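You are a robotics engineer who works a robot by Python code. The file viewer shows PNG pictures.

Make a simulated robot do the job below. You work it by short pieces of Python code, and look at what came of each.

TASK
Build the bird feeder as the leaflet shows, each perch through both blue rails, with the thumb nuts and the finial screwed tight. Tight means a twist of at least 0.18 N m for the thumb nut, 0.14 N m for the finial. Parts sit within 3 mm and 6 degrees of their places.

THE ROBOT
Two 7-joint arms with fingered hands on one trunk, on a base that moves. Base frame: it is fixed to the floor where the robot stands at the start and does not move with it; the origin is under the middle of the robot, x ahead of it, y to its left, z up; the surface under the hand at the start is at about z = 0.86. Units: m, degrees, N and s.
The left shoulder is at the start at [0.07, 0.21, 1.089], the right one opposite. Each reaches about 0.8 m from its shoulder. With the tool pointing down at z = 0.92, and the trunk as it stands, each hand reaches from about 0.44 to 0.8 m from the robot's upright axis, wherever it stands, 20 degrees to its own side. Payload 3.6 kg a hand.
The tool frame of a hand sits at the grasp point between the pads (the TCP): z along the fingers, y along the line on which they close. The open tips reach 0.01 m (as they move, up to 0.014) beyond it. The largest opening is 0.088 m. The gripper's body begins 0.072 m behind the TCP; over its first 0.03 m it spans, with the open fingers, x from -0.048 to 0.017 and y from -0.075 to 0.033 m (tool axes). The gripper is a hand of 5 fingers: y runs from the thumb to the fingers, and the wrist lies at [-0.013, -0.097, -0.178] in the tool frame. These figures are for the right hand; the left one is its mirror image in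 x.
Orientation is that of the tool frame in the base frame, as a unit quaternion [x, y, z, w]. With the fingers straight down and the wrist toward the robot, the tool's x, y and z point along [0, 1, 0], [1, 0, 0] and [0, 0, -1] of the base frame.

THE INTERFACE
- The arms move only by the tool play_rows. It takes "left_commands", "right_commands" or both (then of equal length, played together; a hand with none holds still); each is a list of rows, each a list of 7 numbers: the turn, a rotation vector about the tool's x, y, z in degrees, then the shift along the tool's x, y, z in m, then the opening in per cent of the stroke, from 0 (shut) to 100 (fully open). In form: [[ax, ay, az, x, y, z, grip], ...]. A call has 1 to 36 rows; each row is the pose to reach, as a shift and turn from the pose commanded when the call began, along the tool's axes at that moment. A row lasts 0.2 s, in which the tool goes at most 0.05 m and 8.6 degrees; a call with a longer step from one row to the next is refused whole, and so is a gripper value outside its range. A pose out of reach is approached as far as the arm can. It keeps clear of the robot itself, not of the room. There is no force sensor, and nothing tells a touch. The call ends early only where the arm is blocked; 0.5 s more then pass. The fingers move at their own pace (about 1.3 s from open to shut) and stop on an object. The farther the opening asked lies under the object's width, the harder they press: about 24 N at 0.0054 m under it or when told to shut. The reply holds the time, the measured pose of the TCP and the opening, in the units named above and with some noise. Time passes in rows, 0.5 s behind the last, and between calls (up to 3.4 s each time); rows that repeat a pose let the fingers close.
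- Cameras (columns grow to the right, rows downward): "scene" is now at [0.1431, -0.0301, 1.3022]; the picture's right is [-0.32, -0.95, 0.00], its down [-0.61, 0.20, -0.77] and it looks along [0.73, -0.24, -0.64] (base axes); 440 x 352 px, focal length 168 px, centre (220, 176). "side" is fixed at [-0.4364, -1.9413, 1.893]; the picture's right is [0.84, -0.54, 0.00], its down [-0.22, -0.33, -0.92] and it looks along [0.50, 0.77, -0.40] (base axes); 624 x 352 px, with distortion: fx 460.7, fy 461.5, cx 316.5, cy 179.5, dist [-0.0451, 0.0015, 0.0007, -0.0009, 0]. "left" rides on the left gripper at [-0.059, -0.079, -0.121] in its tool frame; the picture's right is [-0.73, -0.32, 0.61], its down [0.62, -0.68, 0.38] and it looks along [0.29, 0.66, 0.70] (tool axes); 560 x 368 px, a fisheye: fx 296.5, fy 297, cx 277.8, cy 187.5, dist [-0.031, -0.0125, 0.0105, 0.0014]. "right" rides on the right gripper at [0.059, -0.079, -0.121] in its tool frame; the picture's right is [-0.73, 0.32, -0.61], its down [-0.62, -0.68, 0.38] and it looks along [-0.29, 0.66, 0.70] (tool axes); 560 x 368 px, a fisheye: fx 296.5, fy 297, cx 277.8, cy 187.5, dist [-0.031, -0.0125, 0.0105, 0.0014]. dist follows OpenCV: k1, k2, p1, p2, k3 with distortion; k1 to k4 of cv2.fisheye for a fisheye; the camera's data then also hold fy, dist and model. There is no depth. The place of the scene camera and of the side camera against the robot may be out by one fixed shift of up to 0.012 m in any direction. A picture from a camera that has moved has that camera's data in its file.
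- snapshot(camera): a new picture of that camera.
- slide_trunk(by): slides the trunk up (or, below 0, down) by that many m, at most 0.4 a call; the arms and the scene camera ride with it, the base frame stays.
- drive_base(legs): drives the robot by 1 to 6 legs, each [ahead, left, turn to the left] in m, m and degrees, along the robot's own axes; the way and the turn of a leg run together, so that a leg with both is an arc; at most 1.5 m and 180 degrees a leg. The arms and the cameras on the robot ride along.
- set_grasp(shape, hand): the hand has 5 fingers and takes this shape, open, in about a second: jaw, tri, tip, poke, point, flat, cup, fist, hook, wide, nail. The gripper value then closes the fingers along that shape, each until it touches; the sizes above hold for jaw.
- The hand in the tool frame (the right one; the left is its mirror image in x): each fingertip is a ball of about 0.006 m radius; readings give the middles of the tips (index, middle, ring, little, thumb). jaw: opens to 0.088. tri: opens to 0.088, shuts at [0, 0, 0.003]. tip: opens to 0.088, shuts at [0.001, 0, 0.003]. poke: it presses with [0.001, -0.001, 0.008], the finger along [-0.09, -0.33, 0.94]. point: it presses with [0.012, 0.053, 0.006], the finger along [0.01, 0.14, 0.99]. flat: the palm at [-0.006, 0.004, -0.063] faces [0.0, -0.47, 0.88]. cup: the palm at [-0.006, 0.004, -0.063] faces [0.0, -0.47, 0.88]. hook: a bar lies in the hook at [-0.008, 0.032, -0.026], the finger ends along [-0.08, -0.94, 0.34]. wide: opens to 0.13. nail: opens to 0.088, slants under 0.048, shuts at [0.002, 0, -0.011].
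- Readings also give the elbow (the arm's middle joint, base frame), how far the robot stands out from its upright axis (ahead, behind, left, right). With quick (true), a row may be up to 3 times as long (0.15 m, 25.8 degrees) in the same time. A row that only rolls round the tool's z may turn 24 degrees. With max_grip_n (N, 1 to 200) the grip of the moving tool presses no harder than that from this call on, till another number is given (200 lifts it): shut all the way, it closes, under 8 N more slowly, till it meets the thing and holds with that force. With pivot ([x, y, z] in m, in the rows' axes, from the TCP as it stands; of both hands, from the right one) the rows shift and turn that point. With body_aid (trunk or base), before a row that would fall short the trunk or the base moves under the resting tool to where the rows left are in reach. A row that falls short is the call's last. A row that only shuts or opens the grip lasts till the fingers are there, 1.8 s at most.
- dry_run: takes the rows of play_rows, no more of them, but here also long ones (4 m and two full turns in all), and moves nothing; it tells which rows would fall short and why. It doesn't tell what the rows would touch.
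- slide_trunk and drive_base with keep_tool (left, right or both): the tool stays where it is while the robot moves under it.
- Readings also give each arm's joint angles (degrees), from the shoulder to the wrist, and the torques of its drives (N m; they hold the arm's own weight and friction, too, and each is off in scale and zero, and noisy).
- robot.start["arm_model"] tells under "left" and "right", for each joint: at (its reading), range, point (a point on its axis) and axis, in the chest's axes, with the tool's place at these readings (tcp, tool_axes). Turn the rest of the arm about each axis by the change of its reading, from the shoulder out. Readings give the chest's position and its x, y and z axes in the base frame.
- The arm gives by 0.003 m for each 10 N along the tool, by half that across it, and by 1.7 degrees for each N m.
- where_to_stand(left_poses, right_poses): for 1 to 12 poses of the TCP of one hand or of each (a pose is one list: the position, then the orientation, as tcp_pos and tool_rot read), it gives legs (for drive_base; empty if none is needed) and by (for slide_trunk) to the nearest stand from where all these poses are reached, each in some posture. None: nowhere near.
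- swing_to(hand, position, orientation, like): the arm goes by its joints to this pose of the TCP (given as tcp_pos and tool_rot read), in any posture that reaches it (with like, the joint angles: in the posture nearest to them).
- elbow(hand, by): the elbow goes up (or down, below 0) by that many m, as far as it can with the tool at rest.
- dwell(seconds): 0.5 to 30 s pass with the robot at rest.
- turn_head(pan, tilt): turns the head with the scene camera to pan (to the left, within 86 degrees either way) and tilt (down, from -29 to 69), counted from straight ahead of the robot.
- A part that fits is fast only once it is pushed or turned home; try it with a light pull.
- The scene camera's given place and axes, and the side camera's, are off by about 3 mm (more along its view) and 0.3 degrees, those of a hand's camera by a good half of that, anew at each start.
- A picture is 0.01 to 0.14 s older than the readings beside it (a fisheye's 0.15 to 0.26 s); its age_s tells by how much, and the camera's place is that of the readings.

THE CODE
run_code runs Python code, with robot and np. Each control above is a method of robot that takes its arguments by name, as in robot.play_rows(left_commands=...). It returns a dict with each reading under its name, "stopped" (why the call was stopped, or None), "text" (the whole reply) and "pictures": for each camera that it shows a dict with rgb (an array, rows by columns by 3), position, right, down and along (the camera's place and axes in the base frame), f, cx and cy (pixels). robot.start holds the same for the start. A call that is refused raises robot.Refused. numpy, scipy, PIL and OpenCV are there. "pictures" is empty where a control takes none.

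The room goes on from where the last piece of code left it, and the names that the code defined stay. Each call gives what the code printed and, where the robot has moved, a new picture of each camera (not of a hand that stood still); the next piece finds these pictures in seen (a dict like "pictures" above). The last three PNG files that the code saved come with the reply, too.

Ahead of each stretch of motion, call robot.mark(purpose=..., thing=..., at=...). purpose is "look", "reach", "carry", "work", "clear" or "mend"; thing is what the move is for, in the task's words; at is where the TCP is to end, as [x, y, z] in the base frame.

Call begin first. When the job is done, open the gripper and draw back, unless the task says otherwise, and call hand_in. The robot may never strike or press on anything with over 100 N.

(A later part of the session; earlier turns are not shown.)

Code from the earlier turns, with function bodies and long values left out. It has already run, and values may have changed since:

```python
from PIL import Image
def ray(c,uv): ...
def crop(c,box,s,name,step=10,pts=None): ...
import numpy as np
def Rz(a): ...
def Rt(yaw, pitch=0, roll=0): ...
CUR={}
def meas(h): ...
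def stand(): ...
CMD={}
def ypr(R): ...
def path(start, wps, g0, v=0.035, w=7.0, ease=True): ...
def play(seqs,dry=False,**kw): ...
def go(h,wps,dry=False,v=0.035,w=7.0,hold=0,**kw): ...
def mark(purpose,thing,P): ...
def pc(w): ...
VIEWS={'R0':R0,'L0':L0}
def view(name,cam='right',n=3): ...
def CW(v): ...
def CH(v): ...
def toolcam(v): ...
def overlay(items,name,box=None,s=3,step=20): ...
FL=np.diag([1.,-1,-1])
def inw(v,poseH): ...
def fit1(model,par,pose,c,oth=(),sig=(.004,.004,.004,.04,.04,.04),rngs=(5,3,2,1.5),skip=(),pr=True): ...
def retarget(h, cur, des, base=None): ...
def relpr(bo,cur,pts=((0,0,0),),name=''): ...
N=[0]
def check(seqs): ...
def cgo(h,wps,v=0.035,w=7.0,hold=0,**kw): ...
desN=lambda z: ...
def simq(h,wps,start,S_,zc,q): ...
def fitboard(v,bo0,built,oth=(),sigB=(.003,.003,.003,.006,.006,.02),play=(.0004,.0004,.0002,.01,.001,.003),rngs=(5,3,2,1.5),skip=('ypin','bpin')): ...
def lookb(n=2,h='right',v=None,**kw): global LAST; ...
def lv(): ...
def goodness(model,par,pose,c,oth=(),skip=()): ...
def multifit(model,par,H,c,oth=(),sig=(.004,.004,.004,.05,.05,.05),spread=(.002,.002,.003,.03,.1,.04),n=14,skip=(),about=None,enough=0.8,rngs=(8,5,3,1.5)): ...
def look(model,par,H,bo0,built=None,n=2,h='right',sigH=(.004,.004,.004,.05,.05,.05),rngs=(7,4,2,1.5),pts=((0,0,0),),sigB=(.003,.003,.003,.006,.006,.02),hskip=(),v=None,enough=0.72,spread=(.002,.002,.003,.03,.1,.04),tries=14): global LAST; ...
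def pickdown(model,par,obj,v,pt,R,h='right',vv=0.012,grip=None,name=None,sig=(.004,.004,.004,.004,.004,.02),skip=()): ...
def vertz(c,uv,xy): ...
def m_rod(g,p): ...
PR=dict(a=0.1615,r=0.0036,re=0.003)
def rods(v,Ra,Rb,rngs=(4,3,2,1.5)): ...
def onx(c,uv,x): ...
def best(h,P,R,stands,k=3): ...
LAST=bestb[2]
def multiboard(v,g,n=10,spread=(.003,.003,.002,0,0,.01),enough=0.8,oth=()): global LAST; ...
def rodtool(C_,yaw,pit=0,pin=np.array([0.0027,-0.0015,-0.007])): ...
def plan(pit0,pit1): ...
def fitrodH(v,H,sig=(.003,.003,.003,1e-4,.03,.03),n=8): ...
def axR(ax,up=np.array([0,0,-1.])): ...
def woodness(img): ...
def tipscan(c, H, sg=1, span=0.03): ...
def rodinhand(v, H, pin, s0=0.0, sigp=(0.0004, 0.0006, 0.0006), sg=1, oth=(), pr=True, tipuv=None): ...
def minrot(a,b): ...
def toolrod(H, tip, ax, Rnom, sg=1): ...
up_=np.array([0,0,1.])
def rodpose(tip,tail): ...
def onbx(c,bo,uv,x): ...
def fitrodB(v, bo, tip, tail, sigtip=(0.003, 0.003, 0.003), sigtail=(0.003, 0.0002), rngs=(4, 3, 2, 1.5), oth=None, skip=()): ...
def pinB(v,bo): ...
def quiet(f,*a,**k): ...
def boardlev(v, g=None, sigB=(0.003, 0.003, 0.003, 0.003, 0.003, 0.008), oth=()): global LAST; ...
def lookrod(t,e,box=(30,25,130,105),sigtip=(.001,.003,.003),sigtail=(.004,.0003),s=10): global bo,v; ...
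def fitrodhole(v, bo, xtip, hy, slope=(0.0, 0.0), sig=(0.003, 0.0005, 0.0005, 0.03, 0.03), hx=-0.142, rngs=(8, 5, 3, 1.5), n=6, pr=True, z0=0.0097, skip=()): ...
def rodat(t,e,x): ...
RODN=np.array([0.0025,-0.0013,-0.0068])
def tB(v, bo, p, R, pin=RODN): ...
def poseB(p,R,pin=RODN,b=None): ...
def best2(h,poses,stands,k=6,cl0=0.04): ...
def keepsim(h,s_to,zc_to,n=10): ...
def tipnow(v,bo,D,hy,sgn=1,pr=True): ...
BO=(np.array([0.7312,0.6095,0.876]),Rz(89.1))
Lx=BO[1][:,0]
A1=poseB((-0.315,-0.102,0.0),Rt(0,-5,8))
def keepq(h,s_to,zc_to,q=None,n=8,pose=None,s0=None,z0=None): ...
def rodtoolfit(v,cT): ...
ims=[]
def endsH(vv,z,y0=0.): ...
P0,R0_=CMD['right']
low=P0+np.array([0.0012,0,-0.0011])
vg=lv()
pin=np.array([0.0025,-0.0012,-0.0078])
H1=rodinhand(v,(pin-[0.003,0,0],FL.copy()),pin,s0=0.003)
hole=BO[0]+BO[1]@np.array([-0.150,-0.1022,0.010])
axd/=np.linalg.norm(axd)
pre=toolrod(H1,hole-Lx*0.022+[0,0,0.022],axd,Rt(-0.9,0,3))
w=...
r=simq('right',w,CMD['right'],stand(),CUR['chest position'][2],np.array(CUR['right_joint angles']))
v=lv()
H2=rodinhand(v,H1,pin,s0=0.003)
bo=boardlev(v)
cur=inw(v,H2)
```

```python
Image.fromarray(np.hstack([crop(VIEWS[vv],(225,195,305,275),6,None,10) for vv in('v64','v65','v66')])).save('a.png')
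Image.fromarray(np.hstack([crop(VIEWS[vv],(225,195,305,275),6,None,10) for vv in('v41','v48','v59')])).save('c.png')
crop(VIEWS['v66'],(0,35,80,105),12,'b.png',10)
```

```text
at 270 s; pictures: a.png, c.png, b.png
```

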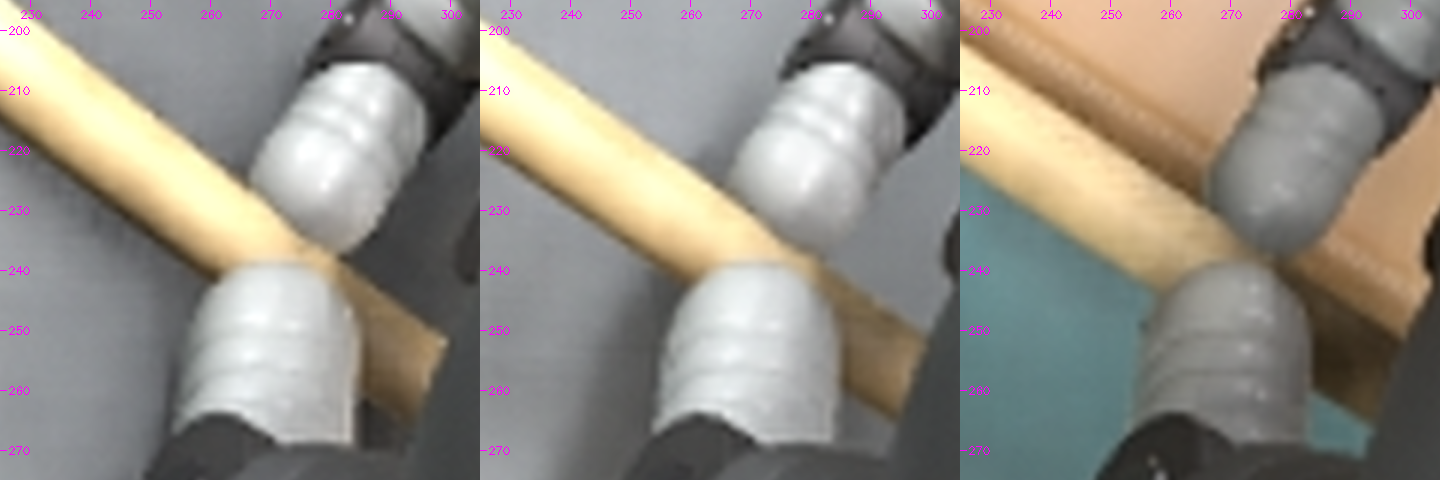

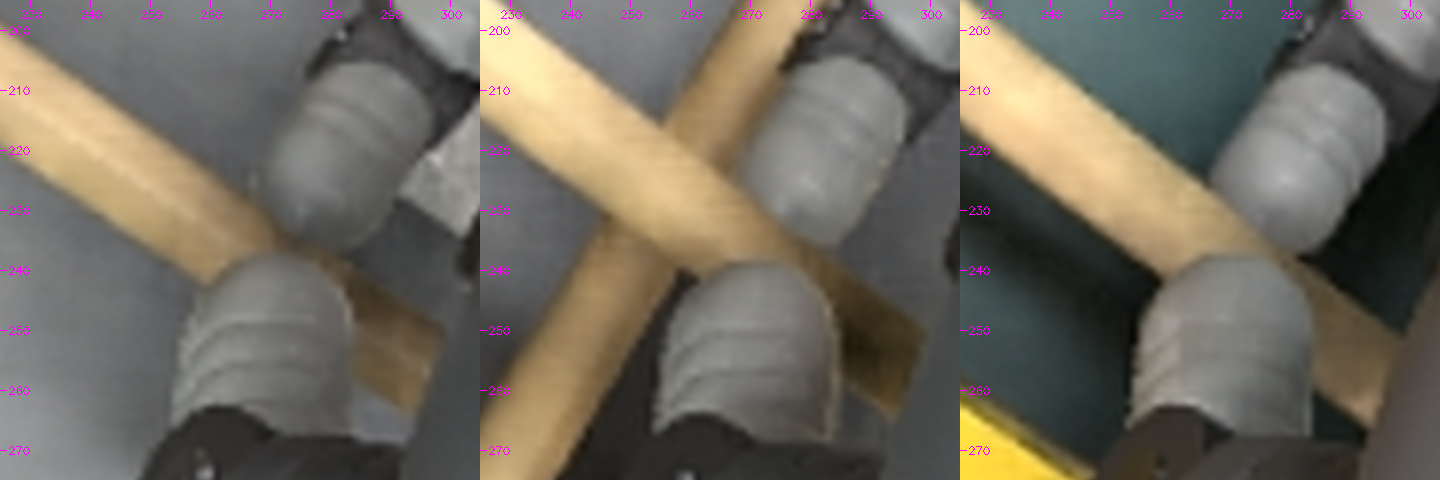

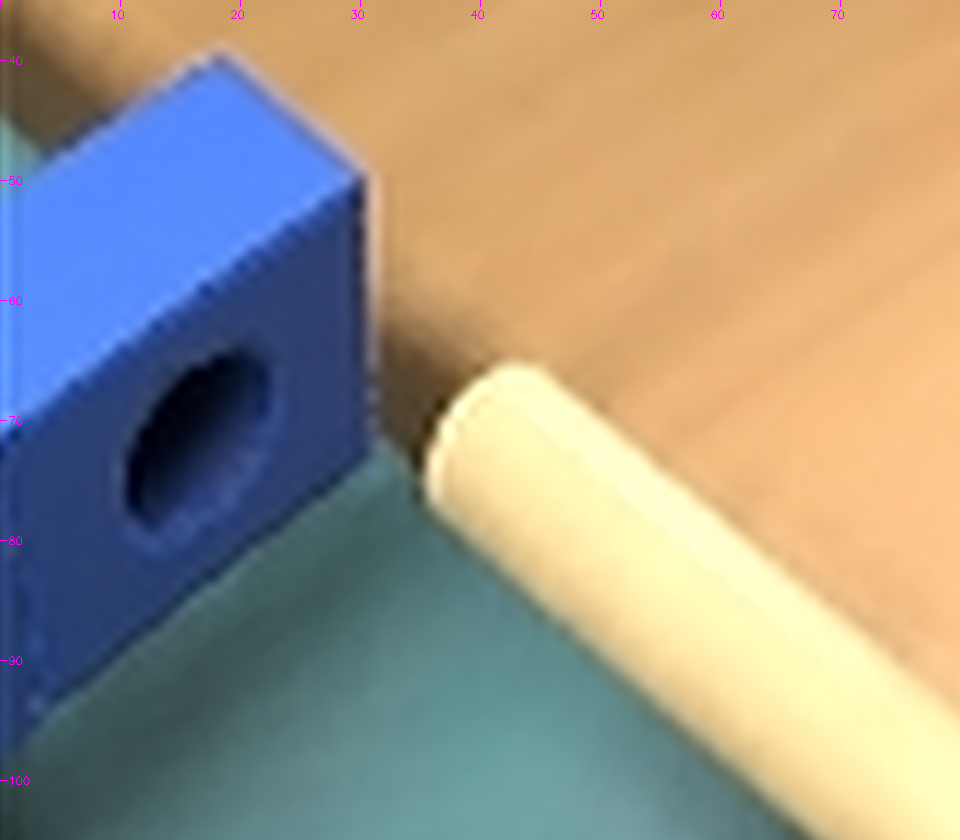

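```python
bo_=(np.r_[bo[0][:2],0.8750],bo[1])
A=tB(v,bo_,(-0.317,-0.1042,-0.0136),Rt(-2.2,-5,6),pin=np.array([0.0025,-0.0015,-0.0073]))
Bq=tB(v,bo_,(-0.280,-0.1042,-0.0121),Rt(-1.0,-5,3),pin=np.array([0.0025,-0.0005,-0.0073]))
mark('mend','perch (lay it down to regrip it ahead of its middle)',A[0])
s=path(CMD['right'],[(A[0]+up_*0.007,A[1],0,0.014),(A[0],A[1],0,0.005)],0,ease=False); s+=[s[-1]]*2
assert check({'right':s}); play({'right':s})
N[0]+=1; v=lv(); view(v,'right',2); bo=boardlev(v); pinB(v,bo); overlay(LAST,'a.png',(0,0,460,368),2.4)
```

```text
right P [0.8318 0.2894 0.8557] ypr [-3.43 -4.9   6.14] err mm [ 0.9 -1.3  1. ] open 0.0022 
   q [54.5, 87.5, -87.9, 65.4, 75.4, -33.3, 60.6] tq [4.83, 7.13, 3.02, -1.35, -0.06, -0.06, 0.03] elbow [0.524 0.141 1.182] clear {'jars': 0.108, 'panes': 0.051, 'table': 0.08}
   stand [ 0.022  0.303 60.8  ] chest z 1.2077 t 271.7
   board [0.7299 0.6105 0.8751] [89.03 -0.02  0.01] good 0.91 n 22
   tips [[-316.0, -113.5, -7.4], [-330.4, -108.7, 27.8], [-316.4, -97.9, -5.2]]
at 272 s; pictures: scene, right, side, a.png
```

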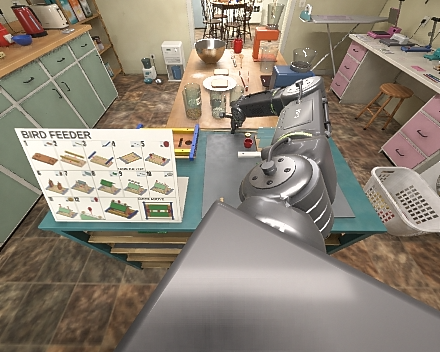

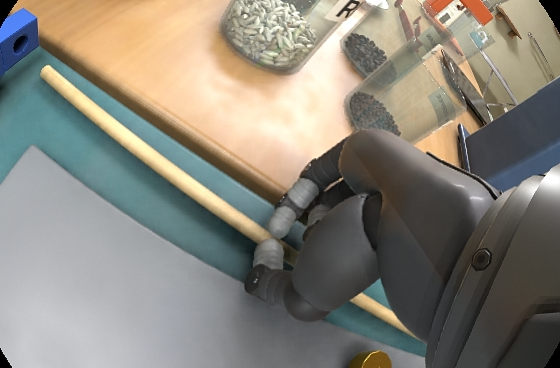

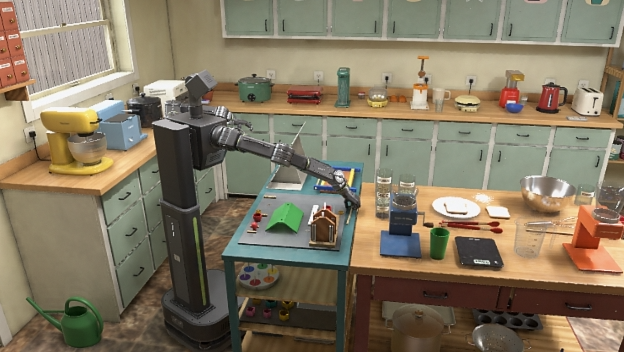

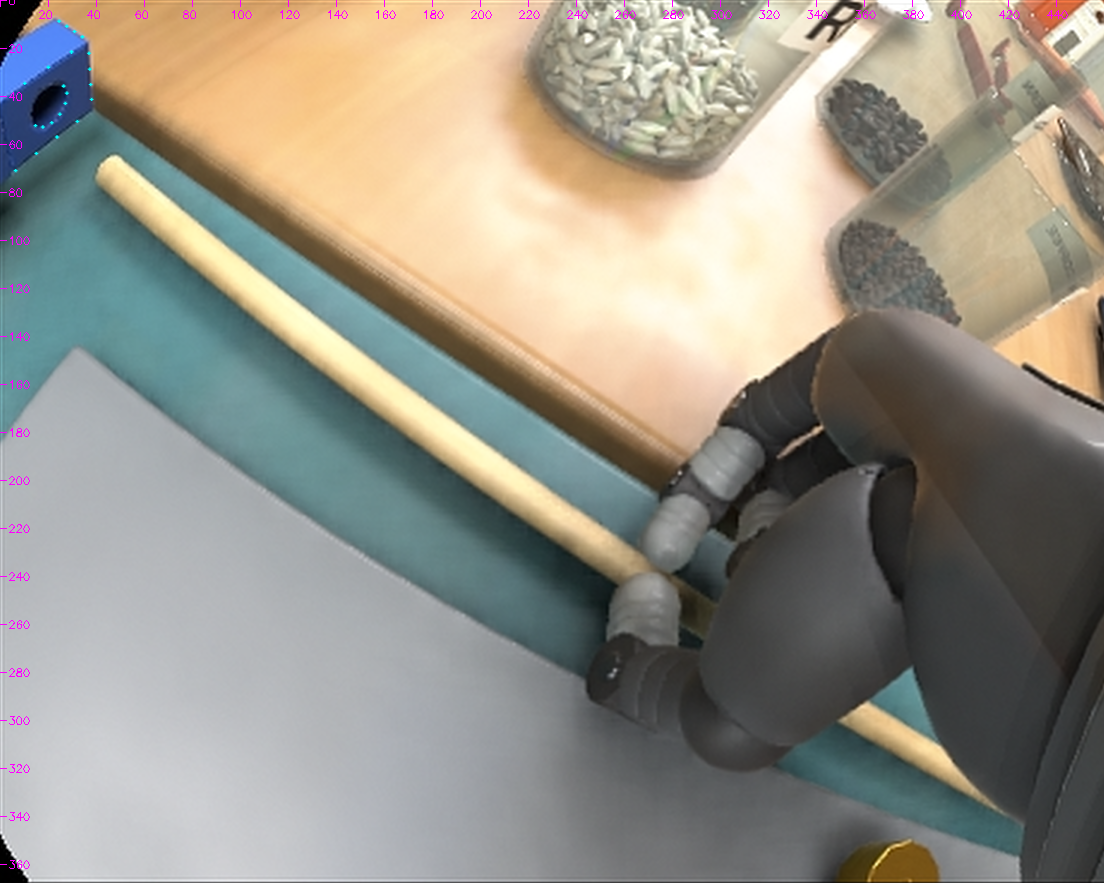

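```python
P0,R0_=CMD['right']; P1=P0-up_*0.0012
Bq=tB(v,bo,(-0.279,-0.1052,-0.0121),Rt(-1.0,-5,3),pin=np.array([0.0025,-0.0005,-0.0073])); print(Bq[0]-P1)
s=[(P1,R0_,0)]+[(P1,R0_,pc(0.017))]*5
s+=path((P1,R0_),[(P1+up_*0.002+Lx*0.003,R0_,None),(Bq[0],Bq[1],None,0.012)],pc(0.017)); s+=[s[-1]]*3
assert check({'right':s}); play({'right':s})
N[0]+=1; v=lv(); view(v,'right',3); bo=boardlev(v); rel,tp=pinB(v,bo)
best=None
for dy in(0,.003,-.003):
    r=quiet(fitrodB,v,bo,(-0.159,-0.105+dy,-0.0136),(-0.105+dy,-0.0136),sigtip=(.003,.004,.0003),sigtail=(.005,.0002),rngs=(8,5,3,1.5)); g=goodness(*r[2][0])
    if best is None or g>best[0]: best=(g,r)
t,e,it=best[1]; ra=rodat(t,e,tp[0,0]); print(best[0],t*1000,e*1000,'in tool',(ra-rel[0])@rel[1]*1000)
overlay(it+LAST,'a.png',(0,0,460,368),2.4)
```

```text
[-0.00153091  0.03701712  0.00015682]
right P [0.8296 0.3269 0.8573] ypr [-1.6  -5.43  2.74] err mm [ 0.2 -0.8  3.6] open 0.0245 
   q [57.0, 82.8, -85.5, 64.3, 70.0, -40.5, 61.1] tq [4.66, 3.09, 3.14, 1.25, 0.4, 0.36, 0.2] elbow [0.529 0.164 1.172] clear {'jars': 0.108, 'panes': 0.09, 'table': 0.083}
   stand [ 0.022  0.303 60.8  ] chest z 1.2071 t 275.4
   board [0.7317 0.6108 0.8755] [88.77 -0.02  0.03] good 0.93 n 45
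   tips [[-280.0, -120.6, -8.8], [-290.7, -105.8, 21.6], [-281.2, -86.5, -1.7]]
0.3709677419354839 [-161.67581416 -108.82197462  -13.62213779] [-481.64535999 -113.23661608  -13.59607228] in tool [ 1.95639546  4.60816403 -4.40417839]
at 276 s; pictures: scene, right, side, a.png
```

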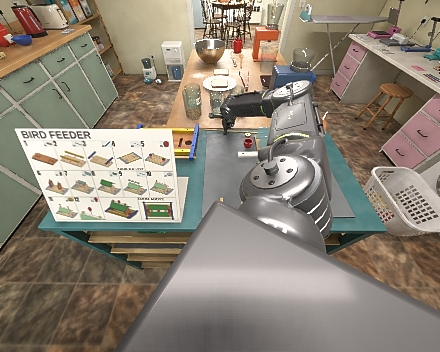

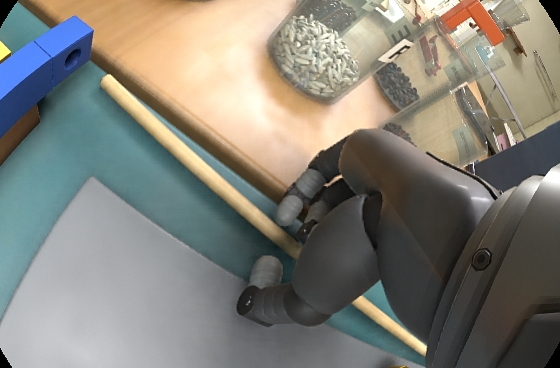

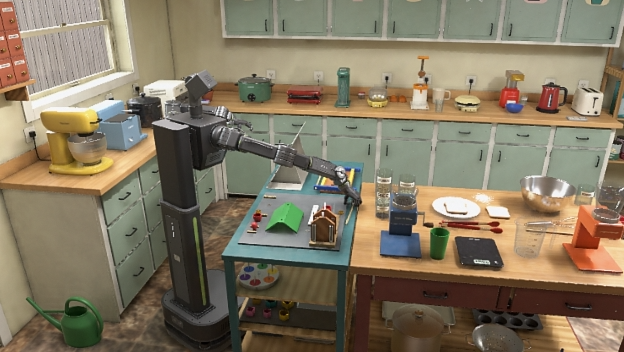

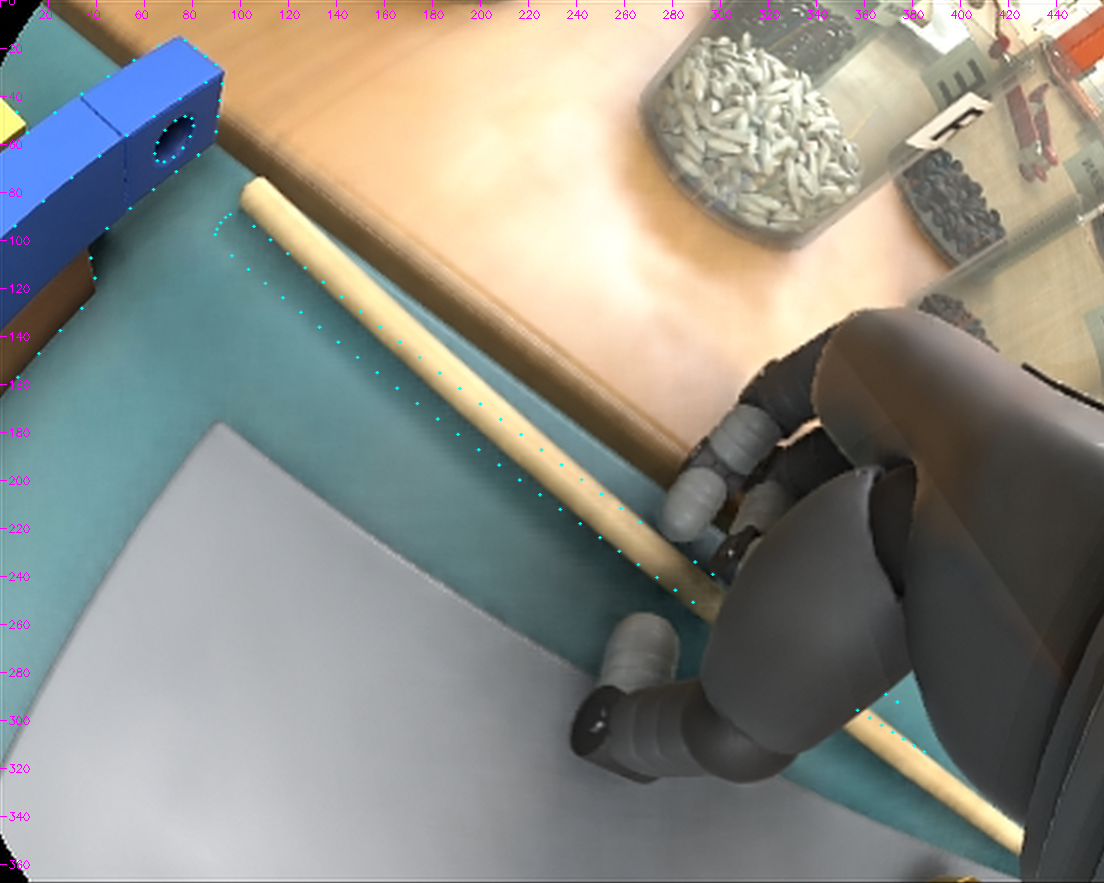

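```python
def lineplane(vv,uvs,b):
    c=CW(vv); o=(c['position']-b[0])@b[1]; d=np.array([ray(c,np.array(p,float))@b[1] for p in uvs]); return o,d
def yz(vv,uv,b,zs=(-0.0176,-0.0094)):
    o,d=lineplane(vv,[uv],b); d=d[0]; return [((o+d*(z-o[2])/d[2])*1000).round(1).tolist() for z in zs]
crop(VIEWS['v68'],(90,60,230,200),7,'a.png',10); crop(VIEWS['v45'],(300,0,420,120),8,'b.png',10)
t0=np.array(yz(v,(106,82),bo,(-0.0136,))[0])/1000; e0=np.array(yz(v,(420,346),bo,(-0.0136,))[0])/1000; print(t0,e0)
ey=t0[1]+(e0[1]-t0[1])*0.32/(t0[0]-e0[0])
t,e,it=fitrodB(v,bo,t0,(ey,-0.0136),sigtip=(.003,.003,.0003),sigtail=(.003,.0002),rngs=(4,3,2,1.5)); print(rodat(t,e,-0.28)*1000)
print('mat corner',yz(v,(91,176),bo),'mat edge',yz(v,(240,278),bo))
```

```text
[-0.1609 -0.119  -0.0136] [-0.4361 -0.099  -0.0136]
v68 tip [-158.8 -119.7  -13.5] tail [-477.8  -94.7  -13.6] sd [0.3 0.2 0.3 0.2 0.2] good 0.95
[-280.         -110.23011163  -13.54725369]
mat corner [[-190.8, -77.4, -17.6], [-193.1, -75.0, -9.4]] mat edge [[-275.9, -80.6, -17.6], [-272.9, -78.0, -9.4]]
at 276 s; pictures: a.png, b.png
```

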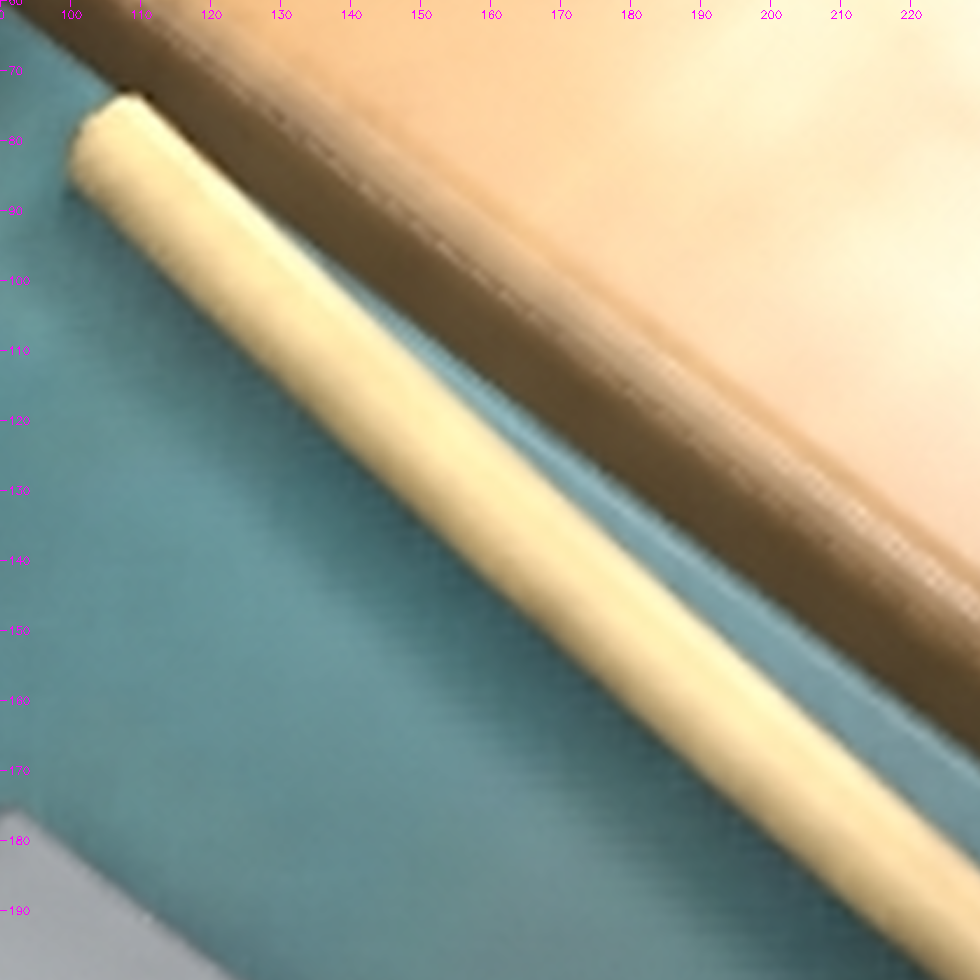

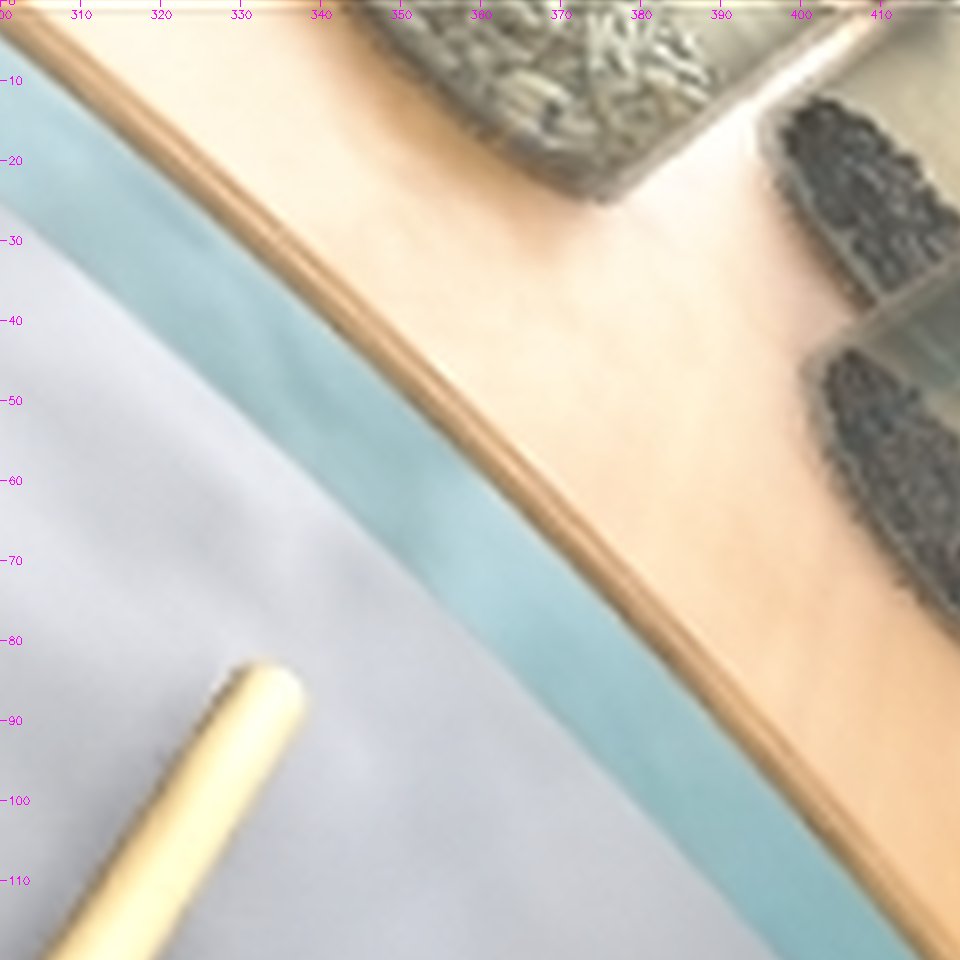

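```python
def yzline(vv,uv):
    c=CW(vv); b=quiet(boardlev,vv); o=(c['position']-b[0])@b[1]; d=ray(c,np.array(uv,float))@b[1]
    # use the table's own direction (u) for the cross-section
    ow=c['position']-np.array([b[0][0]-BO[0][0],0,b[0][2]-BO[0][2]]); dw=ray(c,np.array(uv,float)); return ow[[0,2]],dw[[0,2]]
def cross2(A,Bb):
    t_=np.linalg.solve(np.c_[A[1],-Bb[1]],Bb[0]-A[0]); return A[0]+A[1]*t_[0]
for nm,u1,u2 in[('teal edge',(200,150.3),(370,69.2)),('wood side top',(200,131),(370,66.2)),('wood top edge',(200,122),(370,62.5))]:
    print(nm,cross2(yzline('v68',u1),yzline('v45',u2)).round(4))
print('mat edge',cross2(yzline('v68',(240,278)),yzline('v45',(350,70))).round(4))
for p in [(-0.28,-0.110,-0.0136),(-0.159,-0.1197,-0.0136)]: print(BO[0]+BO[1]@np.array(p))
```

```text
teal edge [0.8493 0.8615]
wood side top [0.8616 0.8579]
wood top edge [0.8653 0.8595]
mat edge [0.8023 0.8697]
[0.83678838 0.32780674 0.8624    ]
[0.84838777 0.44863945 0.8624    ]
at 276 s; pictures: none, as the robot has not moved
```

```python
def tBm(v,bo,p,R,pin=RODN):
    Rw=bo[1]@Rz(-90)@R; return retarget('right',toolcam(v),(bo[0]+bo[1]@np.array(p)-Rw@pin,Rw),base=meas('right'))
print(toolcam(v)[0],meas('right')[0],CMD['right'][0])
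G1=tBm(v,bo,(-0.280,-0.1075,-0.0112),Rt(-3.0,-16,2),pin=np.array([0.0025,-0.0013,-0.0067])); print(G1[0]-CMD['right'][0])
P0,R0_=CMD['right']
s=[(P0+up_*0.004,R0_,pc(0.017))]+path((P0+up_*0.004,R0_),[(G1[0],G1[1],pc(0.015))],pc(0.017),w=4); s+=[s[-1]]*4
assert check({'right':s}); play({'right':s})
N[0]+=1; v=lv(); view(v,'right',3); bo=boardlev(v); rel,tp=pinB(v,bo)
t,e,it=fitrodB(v,bo,t,(e[1],-0.0136),sigtip=(.003,.004,.0003),sigtail=(.005,.0002),rngs=(8,5,3,1.5)); ra=rodat(t,e,tp[0,0]); print(ra*1000,'in tool',(ra-rel[0])@rel[1]*1000)
overlay(it+LAST,'a.png',(0,0,460,368),2.4)
```

```text
[0.83107704 0.32685097 0.85767282] [0.82956511 0.32693476 0.8573    ] [0.82937497 0.32768647 0.85366886]
[ 0.00147085 -0.00118799  0.00348812]
right P [0.8305 0.3286 0.8592] ypr [ -4.3  -15.68   2.06] err mm [-0.4  2.2  2. ] open 0.0153 
   q [58.9, 76.7, -82.1, 50.0, 85.4, -50.7, 44.1] tq [7.26, 6.87, 3.52, -1.44, -0.23, 0.35, 0.12] elbow [0.534 0.192 1.162] clear {'jars': 0.083, 'panes': 0.103, 'table': 0.092}
   stand [ 0.022  0.303 60.8  ] chest z 1.2071 t 280.0
   board [0.7305 0.612  0.8749] [88.79 -0.04  0.03] good 0.95 n 41
   tips [[-280.6, -122.6, -8.5], [-289.8, -114.2, 23.0], [-279.0, -94.6, 0.1]]
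v69 tip [-158.6 -118.3  -13.4] tail [-477.6  -92.8  -13.6] sd [0.3 0.1 0.3 0.1 0.2] good 0.98
[-280.62785986 -108.5576072   -13.48688363] in tool [ 0.71557323  1.55557022 -2.76975146]
at 280 s; pictures: scene, right, side, a.png
```

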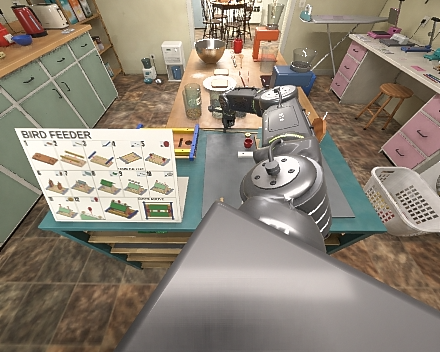

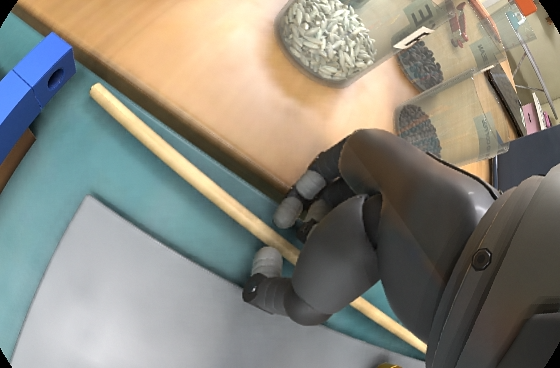

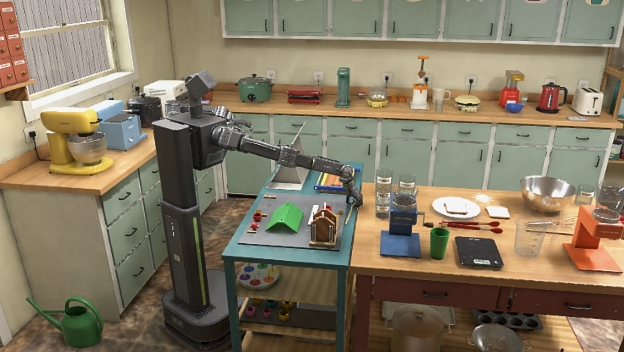

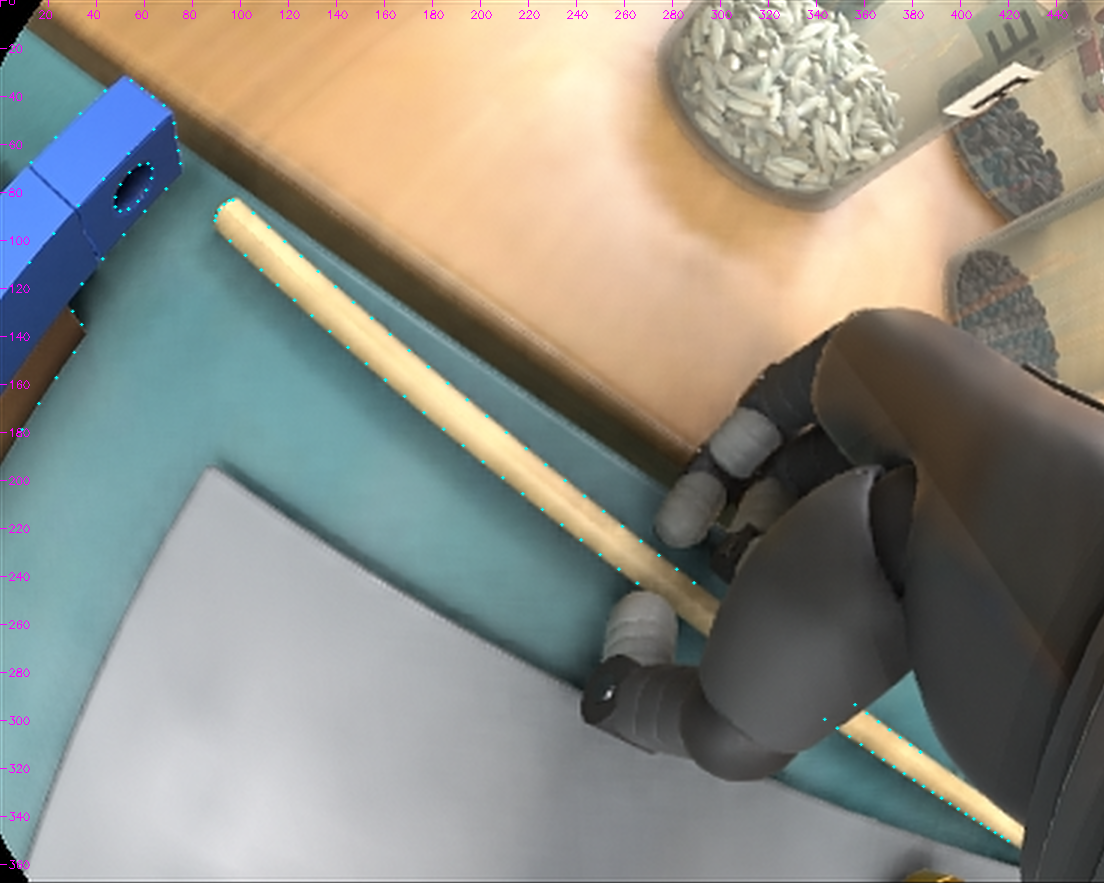

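```python
IDX=np.array([0.0022,0.0137,-0.0110])
W1=tBm(v,bo,(-0.268,-0.1215,-0.0072),Rt(-2.5,-16,1),pin=IDX)
W2=tBm(v,bo,(-0.186,-0.1185,-0.0072),Rt(-1.5,-15,-2),pin=IDX)
W3=tBm(v,bo,(-0.1795,-0.1185,-0.0074),Rt(-1.0,-2,-3),pin=IDX)
print(W1[0]-CMD['right'][0])
mark('mend','perch (take it near its tip, past the mat)',W3[0])
cgo('right',[(W1[0],W1[1],None,0.008),(W2[0],W2[1],None,0.012),(W3[0],W3[1],None,0.004)],w=4.5,hold=4)
N[0]+=1; v=lv(); view(v,'right',3); bo=boardlev(v); rel,tp=pinB(v,bo); overlay(LAST,'a.png',(0,0,460,368),2.4)
```

```text
[-0.0011959   0.01398466  0.00378242]
right P [0.8298 0.4276 0.858 ] ypr [-2.44 -1.98 -2.89] err mm [-0.8 -0.2  0.8] open 0.0165 
   q [64.4, 68.1, -85.9, 58.3, 55.5, -53.2, 70.0] tq [10.98, 5.35, 4.15, -0.61, -0.4, 0.12, 0.12] elbow [0.541 0.237 1.149] clear {'jars': 0.116, 'table': 0.081}
   stand [ 0.022  0.303 60.8  ] chest z 1.2065 t 284.2
   board [0.7298 0.6088 0.8761] [89.    0.2  -0.14] good 0.81 n 127
   tips [[-176.8, -119.5, -9.0], [-185.0, -102.9, 20.3], [-175.7, -91.4, -6.6]]
at 284 s; pictures: scene, right, side, a.png
```

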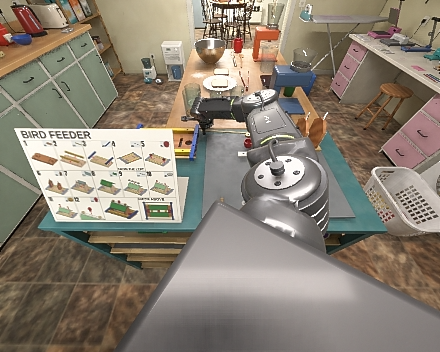

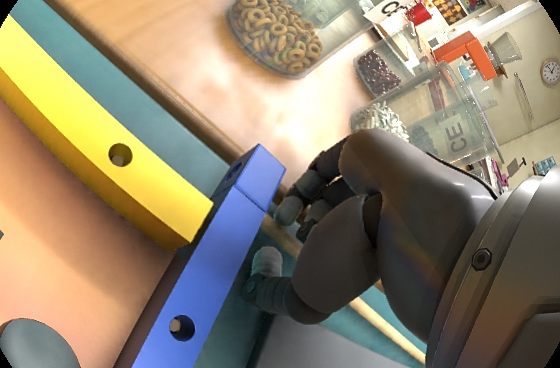

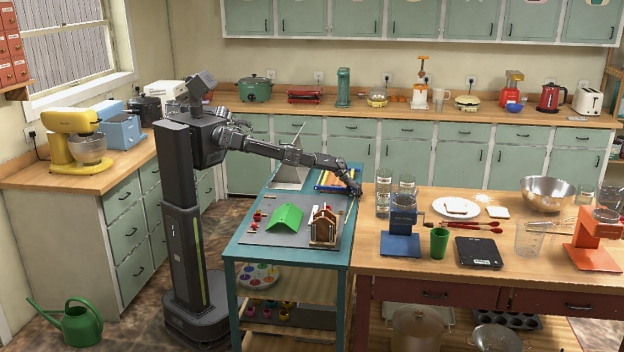

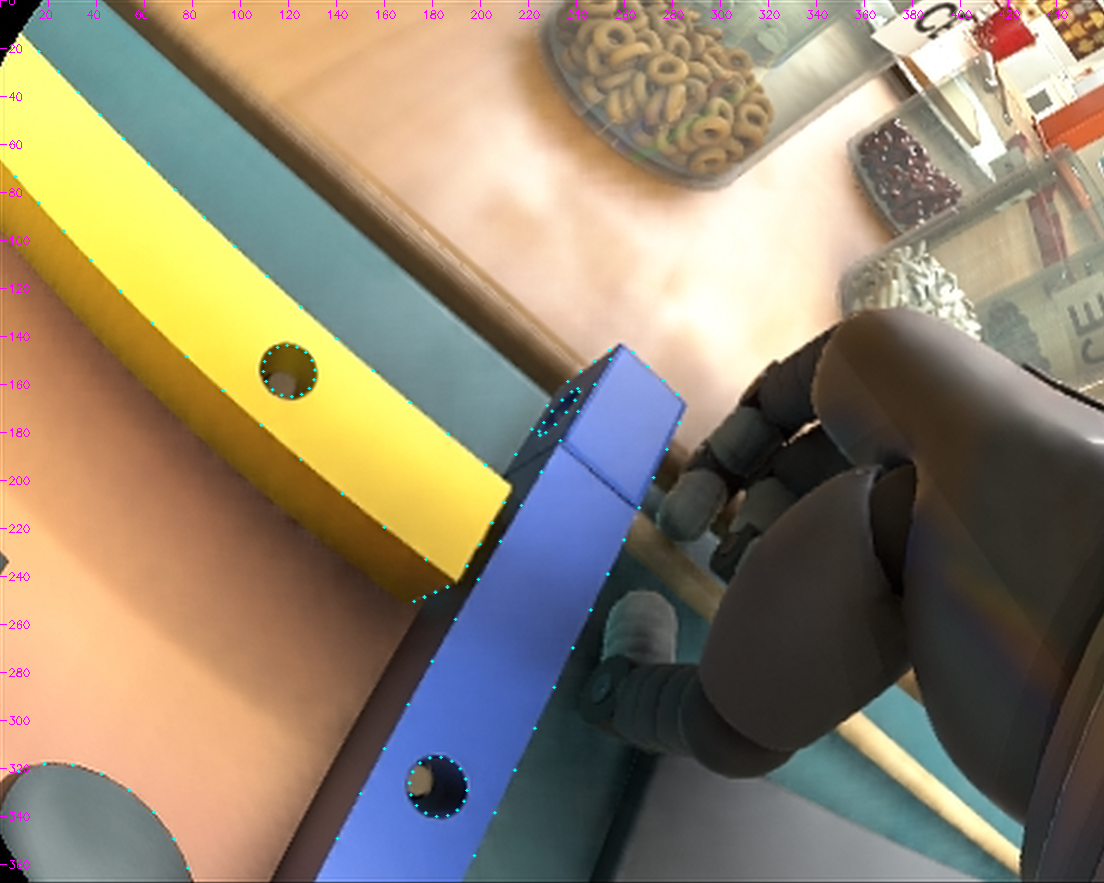

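```python
p1=np.array(yz(v,(272,229),bo,(-0.0136,))[0])/1000; p2=np.array(yz(v,(415,352),bo,(-0.0136,))[0])/1000; print(p1,p2)
sl=(p2[1]-p1[1])/(p2[0]-p1[0]); t,e,it=fitrodB(v,bo,(-0.1586,p1[1]+sl*(-0.1586-p1[0]),-0.0136),(p1[1]+sl*(-0.4786-p1[0]),-0.0136),sigtip=(.0003,.003,.0003),sigtail=(.004,.0002),rngs=(4,3,2,1.5),skip=('end',))
ra=rodat(t,e,tp[0,0]); print(ra*1000,'in tool',(ra-rel[0])@rel[1]*1000)
G1=tB(v,bo,(-0.1805,-0.1055,-0.0136),Rt(-1.5,-0.5,-2),pin=np.array([0.0022,-0.0013,-0.0070])); print(G1[0]-CMD['right'][0])
overlay(it,'a.png',(230,190,440,368),5)
```

```text
[-0.1745 -0.1089 -0.0136] [-0.352  -0.0963 -0.0136]
v70 tip [-158.6 -110.1  -13.6] tail [-477.8  -87.9  -13.6] sd [0.3 0.3 0.3 0.3 0.2] good 0.96
[-176.7940168  -108.8255531   -13.59799751] in tool [ 2.20229586  4.10939357 -5.77000657]
[ 0.0021756  -0.00383374 -0.00142767]
at 284 s; pictures: a.png
```

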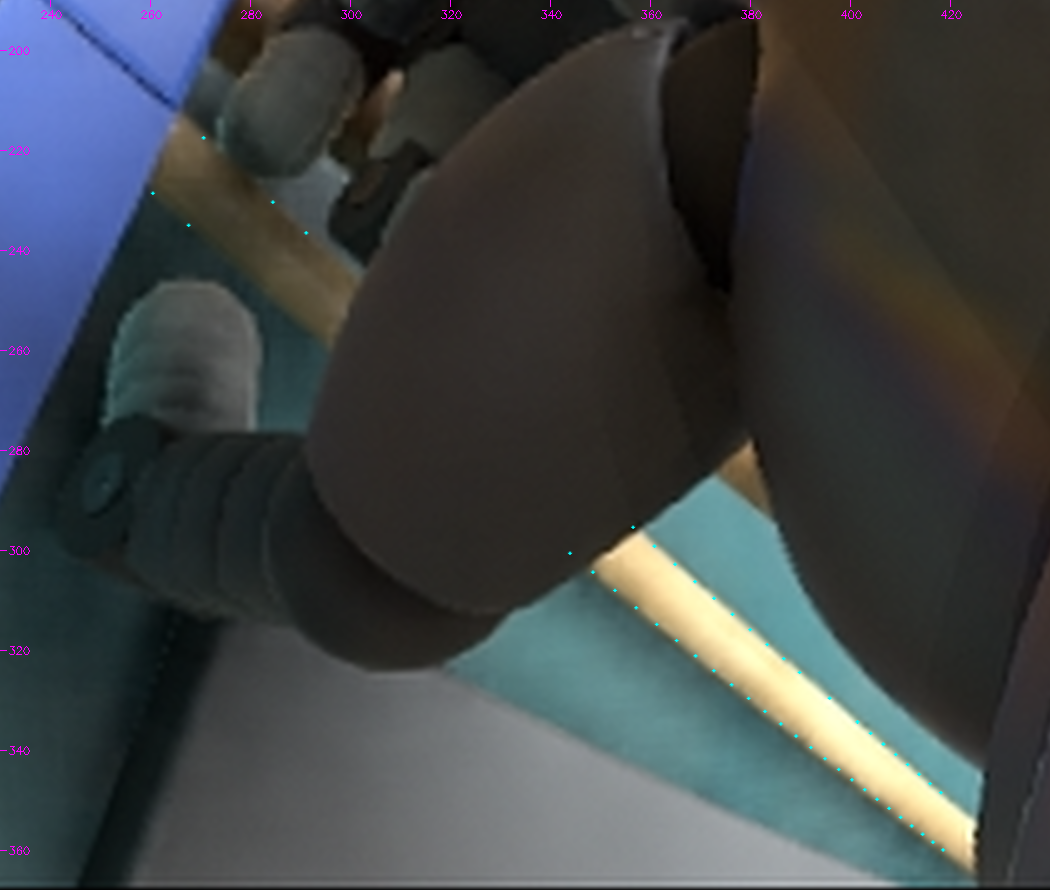

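```python
G1=tB(v,bo,(-0.1805,-0.1055,-0.0132),Rt(-2.5,-0.5,-2),pin=np.array([0.0022,-0.0013,-0.0070]))
G2=tB(v,bo,(-0.1785,-0.1016,0.0084),Rt(-2.5,-0.5,2),pin=np.array([0.0022,-0.0013,-0.0070]))
s=[(G1[0]+up_*0.001,G1[1],pc(0.0165)),(G1[0],G1[1],pc(0.0165))]+[(G1[0],G1[1],0)]*8
play({'right':s},max_grip_n=5)
N[0]+=1; v=lv(); view(v,'right',2); bo=boardlev(v); rel,tp=pinB(v,bo); crop(VIEWS[v],(225,195,305,275),8,'a.png',10)
```

```text
right P [0.8329 0.4246 0.8575] ypr [-3.43 -0.65 -2.46] err mm [0.2 0.7 1.4] open 0.0015 
   q [67.9, 69.0, -91.9, 59.6, 55.4, -51.8, 73.8] tq [9.49, 4.66, 3.92, -0.91, -0.28, 0.08, 0.1] elbow [0.539 0.233 1.154] clear {'jars': 0.116, 'table': 0.079}
   stand [ 0.022  0.303 60.8  ] chest z 1.2037 t 287.4
   board [0.7296 0.6104 0.8748] [89.04  0.2  -0.13] good 0.77 n 123
   tips [[-181.1, -112.4, -8.3], [-188.6, -104.3, 29.8], [-180.9, -97.5, -7.2]]
at 287 s; pictures: scene, right, side, a.png
```

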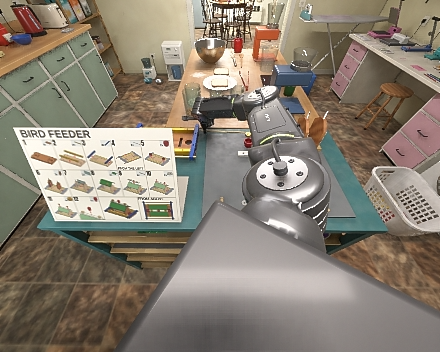

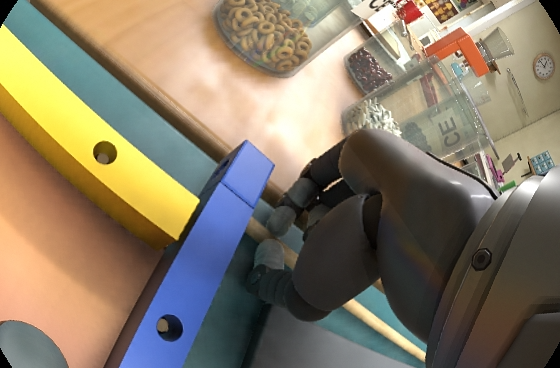

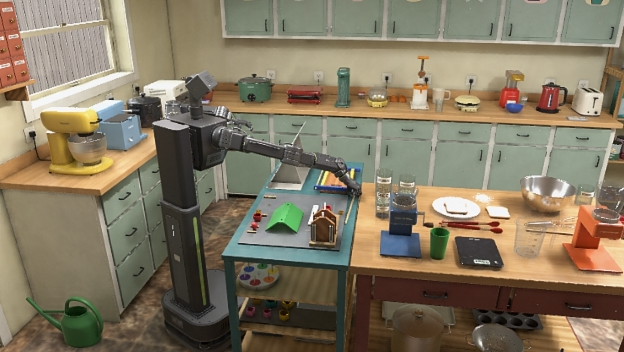

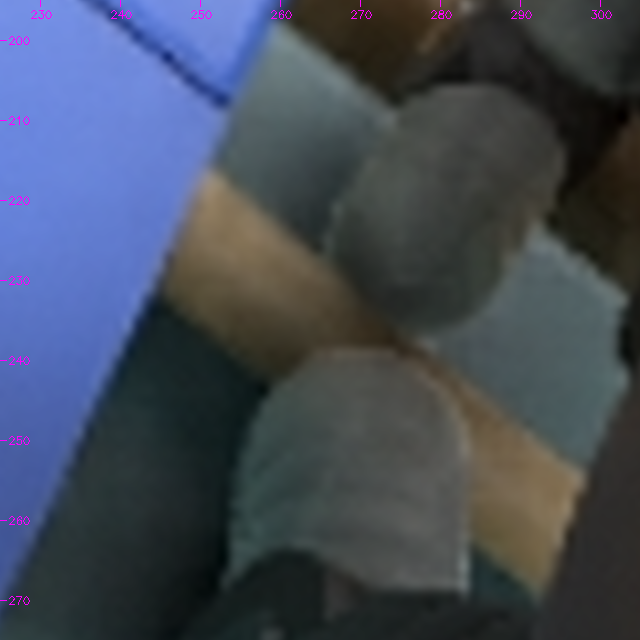

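```python
P0,R0_=CMD['right']
G2=tB(v,bo,(-0.1785,-0.1016,0.0084),Rt(-2.5,-0.5,2),pin=np.array([0.0022,-0.0013,-0.0066]))
mark('work','perch (into the right blue rail)',G2[0]+Lx*0.018)
s=[(P0-up_*0.0018,R0_,0)]*3+path((P0-up_*0.0018,R0_),[(G2[0],G2[1],0,0.007)],0); s+=[s[-1]]*3
play({'right':s})
N[0]+=1; v=lv(); view(v,'right',3); bo=boardlev(v); rel,tp=pinB(v,bo); crop(VIEWS[v],(205,175,305,275),9,'a.png',10); overlay(LAST,'b.png',(0,0,460,368),2.4)
```

```text
right P [0.8291 0.4264 0.8767] ypr [-3.88 -0.15  2.05] err mm [ 0.2 -0.9  0.5] open 0.0015 
   q [68.5, 72.8, -90.2, 65.2, 54.9, -51.2, 76.7] tq [9.79, 4.79, 4.8, -0.69, -0.3, 0.21, 0.13] elbow [0.54  0.217 1.16 ] clear {'table': 0.096}
   stand [ 0.022  0.303 60.8  ] chest z 1.2037 t 289.9
   board [0.7302 0.61   0.8755] [88.93  0.14 -0.05] good 0.80 n 129
   tips [[-178.7, -109.0, 10.5], [-189.0, -100.5, 47.8], [-178.0, -93.0, 12.7]]
at 290 s; pictures: scene, right, side, a.png, b.png
```

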